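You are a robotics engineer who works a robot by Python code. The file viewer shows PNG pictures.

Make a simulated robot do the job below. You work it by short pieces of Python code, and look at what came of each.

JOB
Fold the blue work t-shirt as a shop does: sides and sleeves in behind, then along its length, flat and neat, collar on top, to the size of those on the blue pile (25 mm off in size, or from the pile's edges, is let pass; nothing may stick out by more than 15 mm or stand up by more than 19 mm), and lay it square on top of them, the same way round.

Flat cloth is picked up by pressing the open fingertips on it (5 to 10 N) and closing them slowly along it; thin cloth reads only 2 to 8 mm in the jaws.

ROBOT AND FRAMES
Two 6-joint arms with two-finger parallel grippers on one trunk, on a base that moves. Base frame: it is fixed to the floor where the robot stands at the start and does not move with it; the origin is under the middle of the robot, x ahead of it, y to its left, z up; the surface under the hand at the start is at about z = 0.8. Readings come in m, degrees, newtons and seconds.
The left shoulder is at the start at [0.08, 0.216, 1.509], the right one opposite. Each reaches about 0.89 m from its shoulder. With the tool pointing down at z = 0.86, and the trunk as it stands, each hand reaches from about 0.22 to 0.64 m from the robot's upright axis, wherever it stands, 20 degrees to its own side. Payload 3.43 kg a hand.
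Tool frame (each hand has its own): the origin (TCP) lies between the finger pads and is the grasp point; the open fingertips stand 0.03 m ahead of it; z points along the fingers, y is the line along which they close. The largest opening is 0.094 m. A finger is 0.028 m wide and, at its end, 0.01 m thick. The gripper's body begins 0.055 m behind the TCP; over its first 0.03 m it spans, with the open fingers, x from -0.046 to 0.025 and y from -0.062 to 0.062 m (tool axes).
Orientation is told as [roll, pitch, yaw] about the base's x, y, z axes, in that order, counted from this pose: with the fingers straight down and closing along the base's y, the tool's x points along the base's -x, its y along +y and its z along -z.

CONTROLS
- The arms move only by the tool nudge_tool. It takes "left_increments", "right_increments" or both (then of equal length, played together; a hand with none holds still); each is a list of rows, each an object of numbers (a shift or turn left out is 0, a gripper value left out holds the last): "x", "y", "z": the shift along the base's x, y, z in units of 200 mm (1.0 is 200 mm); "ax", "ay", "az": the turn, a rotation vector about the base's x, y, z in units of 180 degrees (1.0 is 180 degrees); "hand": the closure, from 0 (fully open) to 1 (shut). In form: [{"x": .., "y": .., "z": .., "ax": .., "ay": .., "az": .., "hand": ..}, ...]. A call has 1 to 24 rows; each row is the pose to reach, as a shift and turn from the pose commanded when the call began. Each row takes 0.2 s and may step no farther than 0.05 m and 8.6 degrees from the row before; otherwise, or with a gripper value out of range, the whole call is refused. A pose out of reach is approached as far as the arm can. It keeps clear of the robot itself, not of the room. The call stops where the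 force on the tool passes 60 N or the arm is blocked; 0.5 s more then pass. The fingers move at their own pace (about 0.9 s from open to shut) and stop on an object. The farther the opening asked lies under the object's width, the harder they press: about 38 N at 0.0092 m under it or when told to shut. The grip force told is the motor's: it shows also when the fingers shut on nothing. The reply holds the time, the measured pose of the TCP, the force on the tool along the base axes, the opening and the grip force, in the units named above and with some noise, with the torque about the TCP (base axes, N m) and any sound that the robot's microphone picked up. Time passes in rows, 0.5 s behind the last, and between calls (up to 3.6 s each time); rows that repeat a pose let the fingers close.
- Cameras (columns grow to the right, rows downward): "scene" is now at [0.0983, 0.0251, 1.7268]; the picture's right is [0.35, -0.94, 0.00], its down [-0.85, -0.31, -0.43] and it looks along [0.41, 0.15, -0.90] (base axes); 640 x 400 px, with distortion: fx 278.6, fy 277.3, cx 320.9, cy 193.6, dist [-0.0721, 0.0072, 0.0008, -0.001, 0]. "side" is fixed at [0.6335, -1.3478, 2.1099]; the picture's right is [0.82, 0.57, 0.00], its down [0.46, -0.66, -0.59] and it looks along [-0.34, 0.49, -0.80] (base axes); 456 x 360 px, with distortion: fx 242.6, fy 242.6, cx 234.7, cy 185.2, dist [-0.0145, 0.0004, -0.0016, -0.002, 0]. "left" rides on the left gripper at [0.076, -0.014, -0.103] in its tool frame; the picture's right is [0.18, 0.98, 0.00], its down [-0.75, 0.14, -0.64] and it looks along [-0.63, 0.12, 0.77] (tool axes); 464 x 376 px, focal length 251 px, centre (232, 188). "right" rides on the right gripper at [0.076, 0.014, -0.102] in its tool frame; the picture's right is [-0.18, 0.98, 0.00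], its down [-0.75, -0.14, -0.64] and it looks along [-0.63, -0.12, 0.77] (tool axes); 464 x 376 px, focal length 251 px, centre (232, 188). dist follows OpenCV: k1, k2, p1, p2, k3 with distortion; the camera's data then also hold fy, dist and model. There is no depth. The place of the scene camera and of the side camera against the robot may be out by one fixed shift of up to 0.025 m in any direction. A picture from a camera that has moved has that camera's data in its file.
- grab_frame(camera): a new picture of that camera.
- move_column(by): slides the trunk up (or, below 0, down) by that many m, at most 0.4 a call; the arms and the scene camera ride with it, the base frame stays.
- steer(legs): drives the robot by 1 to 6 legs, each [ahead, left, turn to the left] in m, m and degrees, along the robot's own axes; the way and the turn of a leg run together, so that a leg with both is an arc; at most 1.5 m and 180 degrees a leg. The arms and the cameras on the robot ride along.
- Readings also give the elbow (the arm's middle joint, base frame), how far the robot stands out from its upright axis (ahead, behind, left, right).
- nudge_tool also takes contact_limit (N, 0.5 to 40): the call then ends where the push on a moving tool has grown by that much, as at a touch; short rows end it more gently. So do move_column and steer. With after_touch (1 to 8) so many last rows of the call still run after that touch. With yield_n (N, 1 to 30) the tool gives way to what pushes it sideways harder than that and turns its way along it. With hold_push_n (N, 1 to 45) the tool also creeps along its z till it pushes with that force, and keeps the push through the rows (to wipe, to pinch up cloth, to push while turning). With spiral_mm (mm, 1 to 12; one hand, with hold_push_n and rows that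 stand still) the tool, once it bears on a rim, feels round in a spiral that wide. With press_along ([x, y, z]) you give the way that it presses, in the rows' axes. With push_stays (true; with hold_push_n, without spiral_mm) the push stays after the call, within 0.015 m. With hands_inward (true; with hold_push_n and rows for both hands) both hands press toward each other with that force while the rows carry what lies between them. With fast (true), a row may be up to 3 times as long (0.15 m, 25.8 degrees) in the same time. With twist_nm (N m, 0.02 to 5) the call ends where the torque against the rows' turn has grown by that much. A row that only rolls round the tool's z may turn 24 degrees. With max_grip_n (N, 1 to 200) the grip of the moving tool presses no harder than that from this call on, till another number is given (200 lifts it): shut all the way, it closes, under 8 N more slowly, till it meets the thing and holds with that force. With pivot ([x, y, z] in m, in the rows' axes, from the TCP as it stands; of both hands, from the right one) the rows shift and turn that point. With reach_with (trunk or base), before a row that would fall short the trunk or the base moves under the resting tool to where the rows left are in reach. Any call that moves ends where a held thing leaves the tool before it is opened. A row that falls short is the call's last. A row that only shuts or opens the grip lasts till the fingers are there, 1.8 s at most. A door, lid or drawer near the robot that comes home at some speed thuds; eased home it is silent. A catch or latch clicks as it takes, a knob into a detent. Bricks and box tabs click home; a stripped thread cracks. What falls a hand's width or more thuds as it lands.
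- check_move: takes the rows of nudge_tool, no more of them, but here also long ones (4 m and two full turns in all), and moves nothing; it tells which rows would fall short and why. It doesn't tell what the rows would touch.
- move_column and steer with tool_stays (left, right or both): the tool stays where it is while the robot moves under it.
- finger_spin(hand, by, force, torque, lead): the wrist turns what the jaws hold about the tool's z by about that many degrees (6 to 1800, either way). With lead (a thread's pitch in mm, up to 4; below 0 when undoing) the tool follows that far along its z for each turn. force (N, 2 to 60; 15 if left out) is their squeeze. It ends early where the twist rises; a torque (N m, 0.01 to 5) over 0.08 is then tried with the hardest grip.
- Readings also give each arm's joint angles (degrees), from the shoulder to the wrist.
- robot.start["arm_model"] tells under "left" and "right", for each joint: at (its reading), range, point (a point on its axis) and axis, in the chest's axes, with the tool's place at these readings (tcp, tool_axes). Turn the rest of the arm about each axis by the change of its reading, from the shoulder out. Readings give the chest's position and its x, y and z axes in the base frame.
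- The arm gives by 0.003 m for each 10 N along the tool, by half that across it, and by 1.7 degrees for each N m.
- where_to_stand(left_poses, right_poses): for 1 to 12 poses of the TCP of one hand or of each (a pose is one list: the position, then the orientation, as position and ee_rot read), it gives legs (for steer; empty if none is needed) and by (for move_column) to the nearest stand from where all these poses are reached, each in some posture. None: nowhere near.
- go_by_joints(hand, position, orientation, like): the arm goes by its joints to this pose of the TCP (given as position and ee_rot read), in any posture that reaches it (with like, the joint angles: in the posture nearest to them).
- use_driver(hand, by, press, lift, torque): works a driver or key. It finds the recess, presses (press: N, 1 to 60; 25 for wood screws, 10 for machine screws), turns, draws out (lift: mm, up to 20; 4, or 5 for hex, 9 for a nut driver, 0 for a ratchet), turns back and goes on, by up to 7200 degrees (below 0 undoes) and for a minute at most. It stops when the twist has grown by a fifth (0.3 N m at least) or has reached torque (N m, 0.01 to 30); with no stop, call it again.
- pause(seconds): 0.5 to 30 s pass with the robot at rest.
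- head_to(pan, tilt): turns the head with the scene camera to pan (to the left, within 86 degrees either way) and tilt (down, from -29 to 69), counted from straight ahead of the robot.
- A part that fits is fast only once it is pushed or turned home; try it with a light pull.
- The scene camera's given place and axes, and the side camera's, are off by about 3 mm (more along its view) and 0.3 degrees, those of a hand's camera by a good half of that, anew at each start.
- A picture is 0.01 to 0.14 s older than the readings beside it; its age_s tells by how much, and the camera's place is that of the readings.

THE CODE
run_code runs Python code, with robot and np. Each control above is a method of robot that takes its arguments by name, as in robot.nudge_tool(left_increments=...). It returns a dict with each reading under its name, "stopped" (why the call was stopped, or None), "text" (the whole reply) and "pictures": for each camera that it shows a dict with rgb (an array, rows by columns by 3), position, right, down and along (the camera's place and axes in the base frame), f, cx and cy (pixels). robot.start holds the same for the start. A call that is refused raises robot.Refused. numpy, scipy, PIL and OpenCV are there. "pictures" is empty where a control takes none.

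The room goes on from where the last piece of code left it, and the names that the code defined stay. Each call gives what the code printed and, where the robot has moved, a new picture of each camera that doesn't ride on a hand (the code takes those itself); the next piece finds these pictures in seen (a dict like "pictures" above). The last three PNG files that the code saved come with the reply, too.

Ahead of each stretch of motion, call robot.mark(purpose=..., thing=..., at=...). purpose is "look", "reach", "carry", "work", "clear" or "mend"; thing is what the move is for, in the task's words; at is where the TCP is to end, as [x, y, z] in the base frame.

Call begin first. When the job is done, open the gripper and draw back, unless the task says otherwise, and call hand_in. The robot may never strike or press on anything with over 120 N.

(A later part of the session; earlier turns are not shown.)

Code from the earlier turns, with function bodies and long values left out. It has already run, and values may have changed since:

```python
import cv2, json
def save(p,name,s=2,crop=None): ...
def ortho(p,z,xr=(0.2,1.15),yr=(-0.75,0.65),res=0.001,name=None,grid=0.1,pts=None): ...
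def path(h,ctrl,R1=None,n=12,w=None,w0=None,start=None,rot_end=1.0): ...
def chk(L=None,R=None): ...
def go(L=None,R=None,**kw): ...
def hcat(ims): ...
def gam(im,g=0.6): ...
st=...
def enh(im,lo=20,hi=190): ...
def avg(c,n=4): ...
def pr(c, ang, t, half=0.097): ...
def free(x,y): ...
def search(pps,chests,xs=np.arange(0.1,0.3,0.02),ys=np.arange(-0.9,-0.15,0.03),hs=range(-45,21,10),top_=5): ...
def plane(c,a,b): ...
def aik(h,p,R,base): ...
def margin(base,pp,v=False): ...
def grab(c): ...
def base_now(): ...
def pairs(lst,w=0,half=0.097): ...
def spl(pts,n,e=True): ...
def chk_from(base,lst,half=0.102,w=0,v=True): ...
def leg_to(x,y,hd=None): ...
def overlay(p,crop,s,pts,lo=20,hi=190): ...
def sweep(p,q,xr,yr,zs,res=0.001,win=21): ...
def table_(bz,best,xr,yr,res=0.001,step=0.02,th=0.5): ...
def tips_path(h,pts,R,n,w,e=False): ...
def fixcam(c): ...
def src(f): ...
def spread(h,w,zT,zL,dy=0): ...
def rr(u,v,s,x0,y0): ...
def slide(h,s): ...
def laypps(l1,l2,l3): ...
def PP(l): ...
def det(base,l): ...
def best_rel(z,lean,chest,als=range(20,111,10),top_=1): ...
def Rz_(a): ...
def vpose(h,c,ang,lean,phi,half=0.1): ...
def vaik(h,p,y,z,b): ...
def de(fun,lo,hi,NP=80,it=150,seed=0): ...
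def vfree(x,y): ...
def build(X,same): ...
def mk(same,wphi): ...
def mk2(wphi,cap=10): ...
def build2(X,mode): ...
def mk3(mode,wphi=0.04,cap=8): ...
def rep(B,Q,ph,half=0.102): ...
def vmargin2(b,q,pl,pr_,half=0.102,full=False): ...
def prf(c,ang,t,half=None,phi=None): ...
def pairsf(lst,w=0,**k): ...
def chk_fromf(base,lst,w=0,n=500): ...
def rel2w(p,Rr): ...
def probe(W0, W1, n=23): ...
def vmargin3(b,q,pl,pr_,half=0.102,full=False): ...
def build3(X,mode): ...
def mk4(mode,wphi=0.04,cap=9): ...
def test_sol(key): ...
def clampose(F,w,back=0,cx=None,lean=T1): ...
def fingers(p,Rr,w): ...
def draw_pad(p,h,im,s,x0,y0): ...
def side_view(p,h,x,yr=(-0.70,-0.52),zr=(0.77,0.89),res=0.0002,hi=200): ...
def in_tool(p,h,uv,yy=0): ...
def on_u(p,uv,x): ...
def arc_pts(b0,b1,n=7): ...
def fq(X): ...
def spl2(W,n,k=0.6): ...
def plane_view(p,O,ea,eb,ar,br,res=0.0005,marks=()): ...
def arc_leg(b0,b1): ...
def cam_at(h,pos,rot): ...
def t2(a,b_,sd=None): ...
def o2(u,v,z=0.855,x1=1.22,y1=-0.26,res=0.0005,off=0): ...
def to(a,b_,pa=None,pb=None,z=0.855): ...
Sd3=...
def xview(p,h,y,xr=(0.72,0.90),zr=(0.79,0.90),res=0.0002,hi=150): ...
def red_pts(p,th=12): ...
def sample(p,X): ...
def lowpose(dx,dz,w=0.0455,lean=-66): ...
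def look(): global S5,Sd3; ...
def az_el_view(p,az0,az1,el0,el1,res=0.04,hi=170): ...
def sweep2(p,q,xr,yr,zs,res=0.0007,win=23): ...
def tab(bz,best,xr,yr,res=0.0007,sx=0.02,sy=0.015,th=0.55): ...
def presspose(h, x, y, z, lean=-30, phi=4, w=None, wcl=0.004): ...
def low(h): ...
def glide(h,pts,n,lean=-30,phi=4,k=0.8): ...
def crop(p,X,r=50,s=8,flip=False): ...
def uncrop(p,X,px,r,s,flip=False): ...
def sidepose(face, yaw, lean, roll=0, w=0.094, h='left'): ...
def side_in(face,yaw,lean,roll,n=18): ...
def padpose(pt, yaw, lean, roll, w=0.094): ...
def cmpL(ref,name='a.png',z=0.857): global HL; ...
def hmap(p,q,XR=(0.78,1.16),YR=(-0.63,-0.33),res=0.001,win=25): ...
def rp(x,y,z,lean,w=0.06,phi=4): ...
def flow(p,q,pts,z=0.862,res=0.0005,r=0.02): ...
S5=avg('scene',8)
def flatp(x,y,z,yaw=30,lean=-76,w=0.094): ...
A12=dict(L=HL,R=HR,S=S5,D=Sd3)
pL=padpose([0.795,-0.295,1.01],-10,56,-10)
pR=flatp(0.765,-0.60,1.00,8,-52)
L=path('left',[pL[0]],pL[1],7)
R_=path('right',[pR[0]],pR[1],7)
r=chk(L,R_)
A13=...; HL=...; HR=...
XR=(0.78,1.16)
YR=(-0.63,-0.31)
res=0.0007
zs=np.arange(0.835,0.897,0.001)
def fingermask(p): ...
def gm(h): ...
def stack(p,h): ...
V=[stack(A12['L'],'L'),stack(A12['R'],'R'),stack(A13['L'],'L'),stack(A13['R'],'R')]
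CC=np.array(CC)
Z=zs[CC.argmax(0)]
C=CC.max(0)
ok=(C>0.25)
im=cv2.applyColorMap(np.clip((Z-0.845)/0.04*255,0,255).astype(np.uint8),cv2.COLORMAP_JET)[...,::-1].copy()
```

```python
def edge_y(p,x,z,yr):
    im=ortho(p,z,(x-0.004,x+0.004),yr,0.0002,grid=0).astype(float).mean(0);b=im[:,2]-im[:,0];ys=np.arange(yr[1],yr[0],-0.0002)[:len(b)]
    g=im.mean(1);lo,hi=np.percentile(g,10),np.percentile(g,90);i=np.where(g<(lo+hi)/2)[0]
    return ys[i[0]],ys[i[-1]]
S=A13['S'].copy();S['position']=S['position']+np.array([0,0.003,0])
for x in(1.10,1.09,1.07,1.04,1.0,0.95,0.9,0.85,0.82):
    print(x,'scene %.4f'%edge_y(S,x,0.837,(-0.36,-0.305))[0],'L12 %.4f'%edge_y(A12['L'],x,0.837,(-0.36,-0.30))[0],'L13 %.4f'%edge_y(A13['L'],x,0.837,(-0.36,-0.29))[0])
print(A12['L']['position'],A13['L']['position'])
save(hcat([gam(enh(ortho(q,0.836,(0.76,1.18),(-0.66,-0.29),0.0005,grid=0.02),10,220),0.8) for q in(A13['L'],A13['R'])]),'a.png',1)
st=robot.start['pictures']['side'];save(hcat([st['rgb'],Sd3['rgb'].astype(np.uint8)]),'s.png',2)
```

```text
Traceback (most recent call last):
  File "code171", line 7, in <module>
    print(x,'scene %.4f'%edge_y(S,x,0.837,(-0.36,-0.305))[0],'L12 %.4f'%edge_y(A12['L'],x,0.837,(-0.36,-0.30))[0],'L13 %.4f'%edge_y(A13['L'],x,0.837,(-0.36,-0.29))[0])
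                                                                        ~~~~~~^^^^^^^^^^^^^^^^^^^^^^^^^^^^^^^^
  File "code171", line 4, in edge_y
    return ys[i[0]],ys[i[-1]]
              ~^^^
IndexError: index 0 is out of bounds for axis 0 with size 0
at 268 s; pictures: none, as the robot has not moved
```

```python
def ey(p,x,z,yr):
    try: return '%.4f'%edge_y(p,x,z,yr)[0]
    except Exception: return '   -   '
for x in(1.10,1.09,1.07,1.04,1.0,0.95,0.9,0.85,0.82):
    print(x,'scene',ey(S,x,0.837,(-0.36,-0.305)),'L12',ey(A12['L'],x,0.837,(-0.36,-0.30)),'L13',ey(A13['L'],x,0.837,(-0.36,-0.29)))
print(A12['L']['position'],A13['L']['position'])
save(hcat([gam(enh(ortho(q,0.836,(0.76,1.18),(-0.66,-0.29),0.0005,grid=0.02),10,220),0.8) for q in(A13['L'],A13['R'])]),'a.png',1)
st=robot.start['pictures']['side'];save(hcat([np.asarray(st['rgb']).astype(np.uint8),Sd3['rgb'].astype(np.uint8)]),'s.png',2)
```

```text
1.1 scene -0.3226 L12    -    L13 -0.3190
1.09 scene -0.3234 L12 -0.3000 L13 -0.3208
1.07 scene -0.3242 L12 -0.3232 L13 -0.3224
1.04 scene -0.3236 L12 -0.3230 L13 -0.3148
1.0 scene -0.3274 L12 -0.3272 L13 -0.3124
0.95 scene -0.3294 L12 -0.3292 L13 -0.3166
0.9 scene -0.3350 L12 -0.3304 L13 -0.3246
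0.85 scene -0.3352 L12 -0.3340 L13 -0.3248
0.82 scene -0.3348 L12 -0.3348 L13 -0.3250
[ 0.8416 -0.302   1.1128] [ 0.742  -0.2092  1.1471]
at 268 s; pictures: a.png, s.png
```

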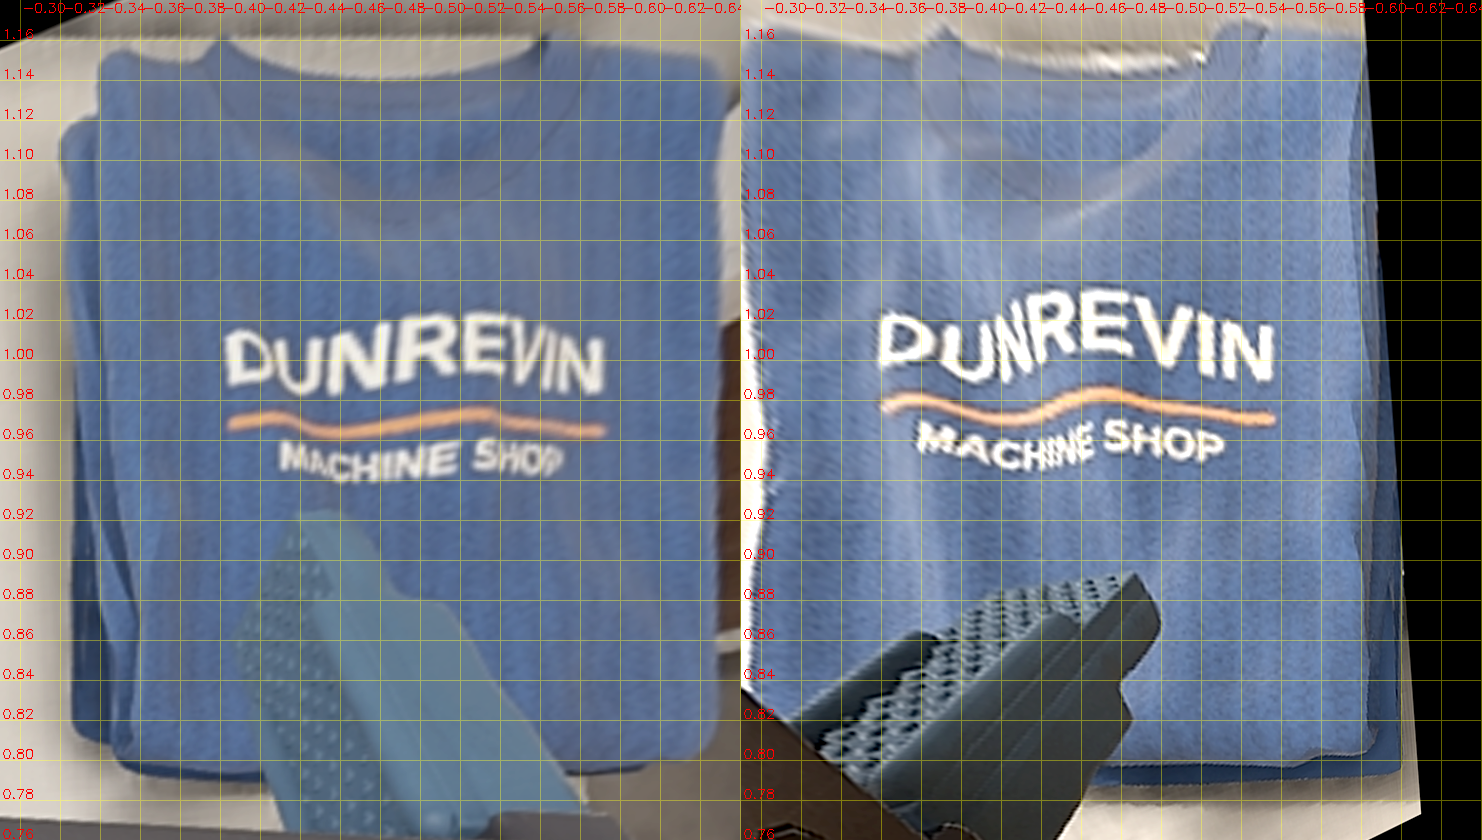

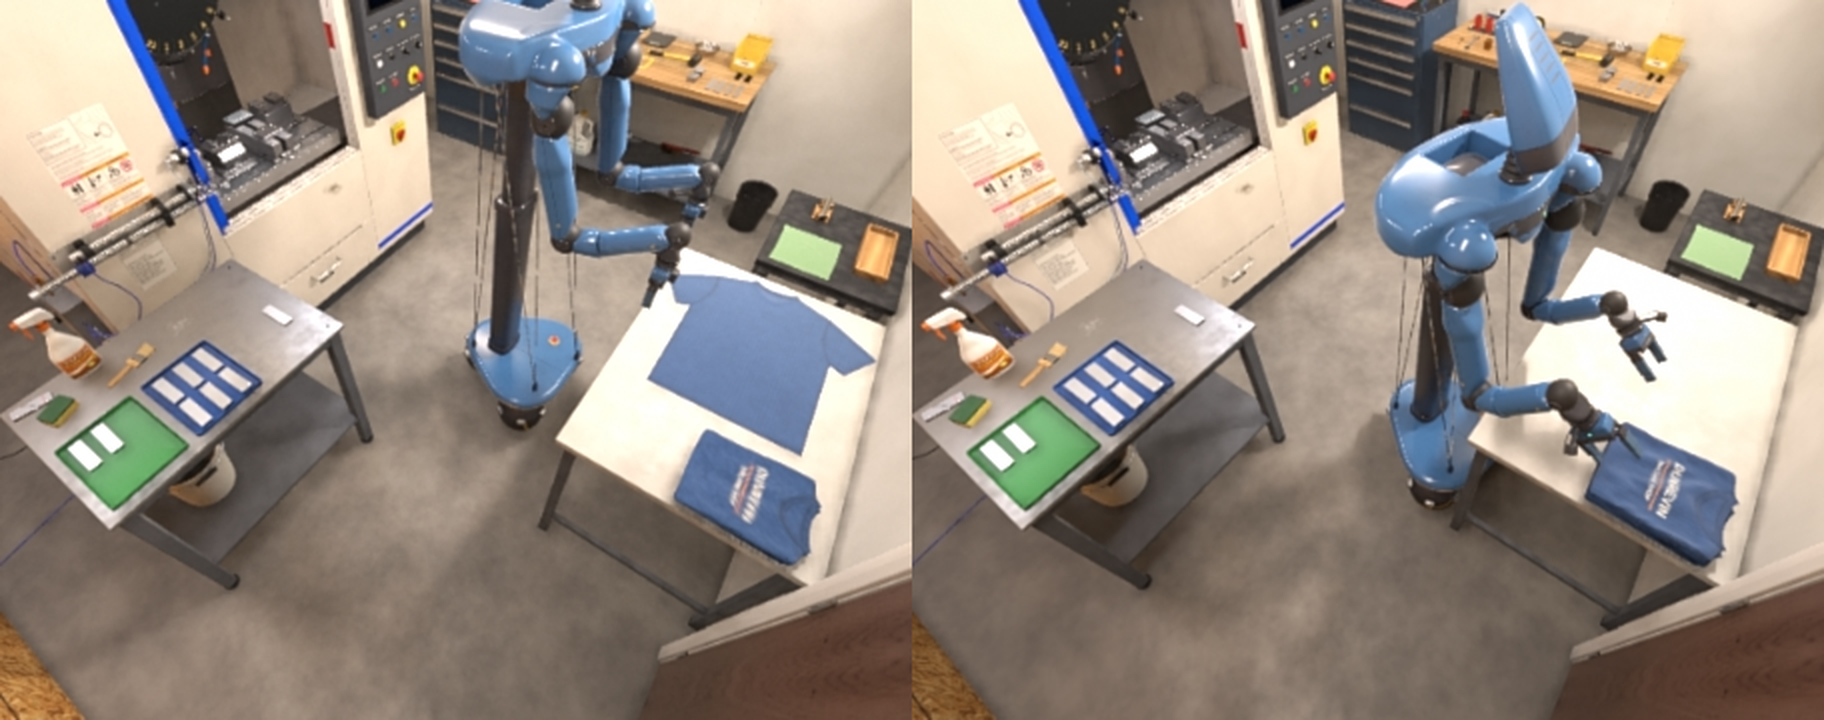

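Request:
hand_in()

```text
Handed in.
```

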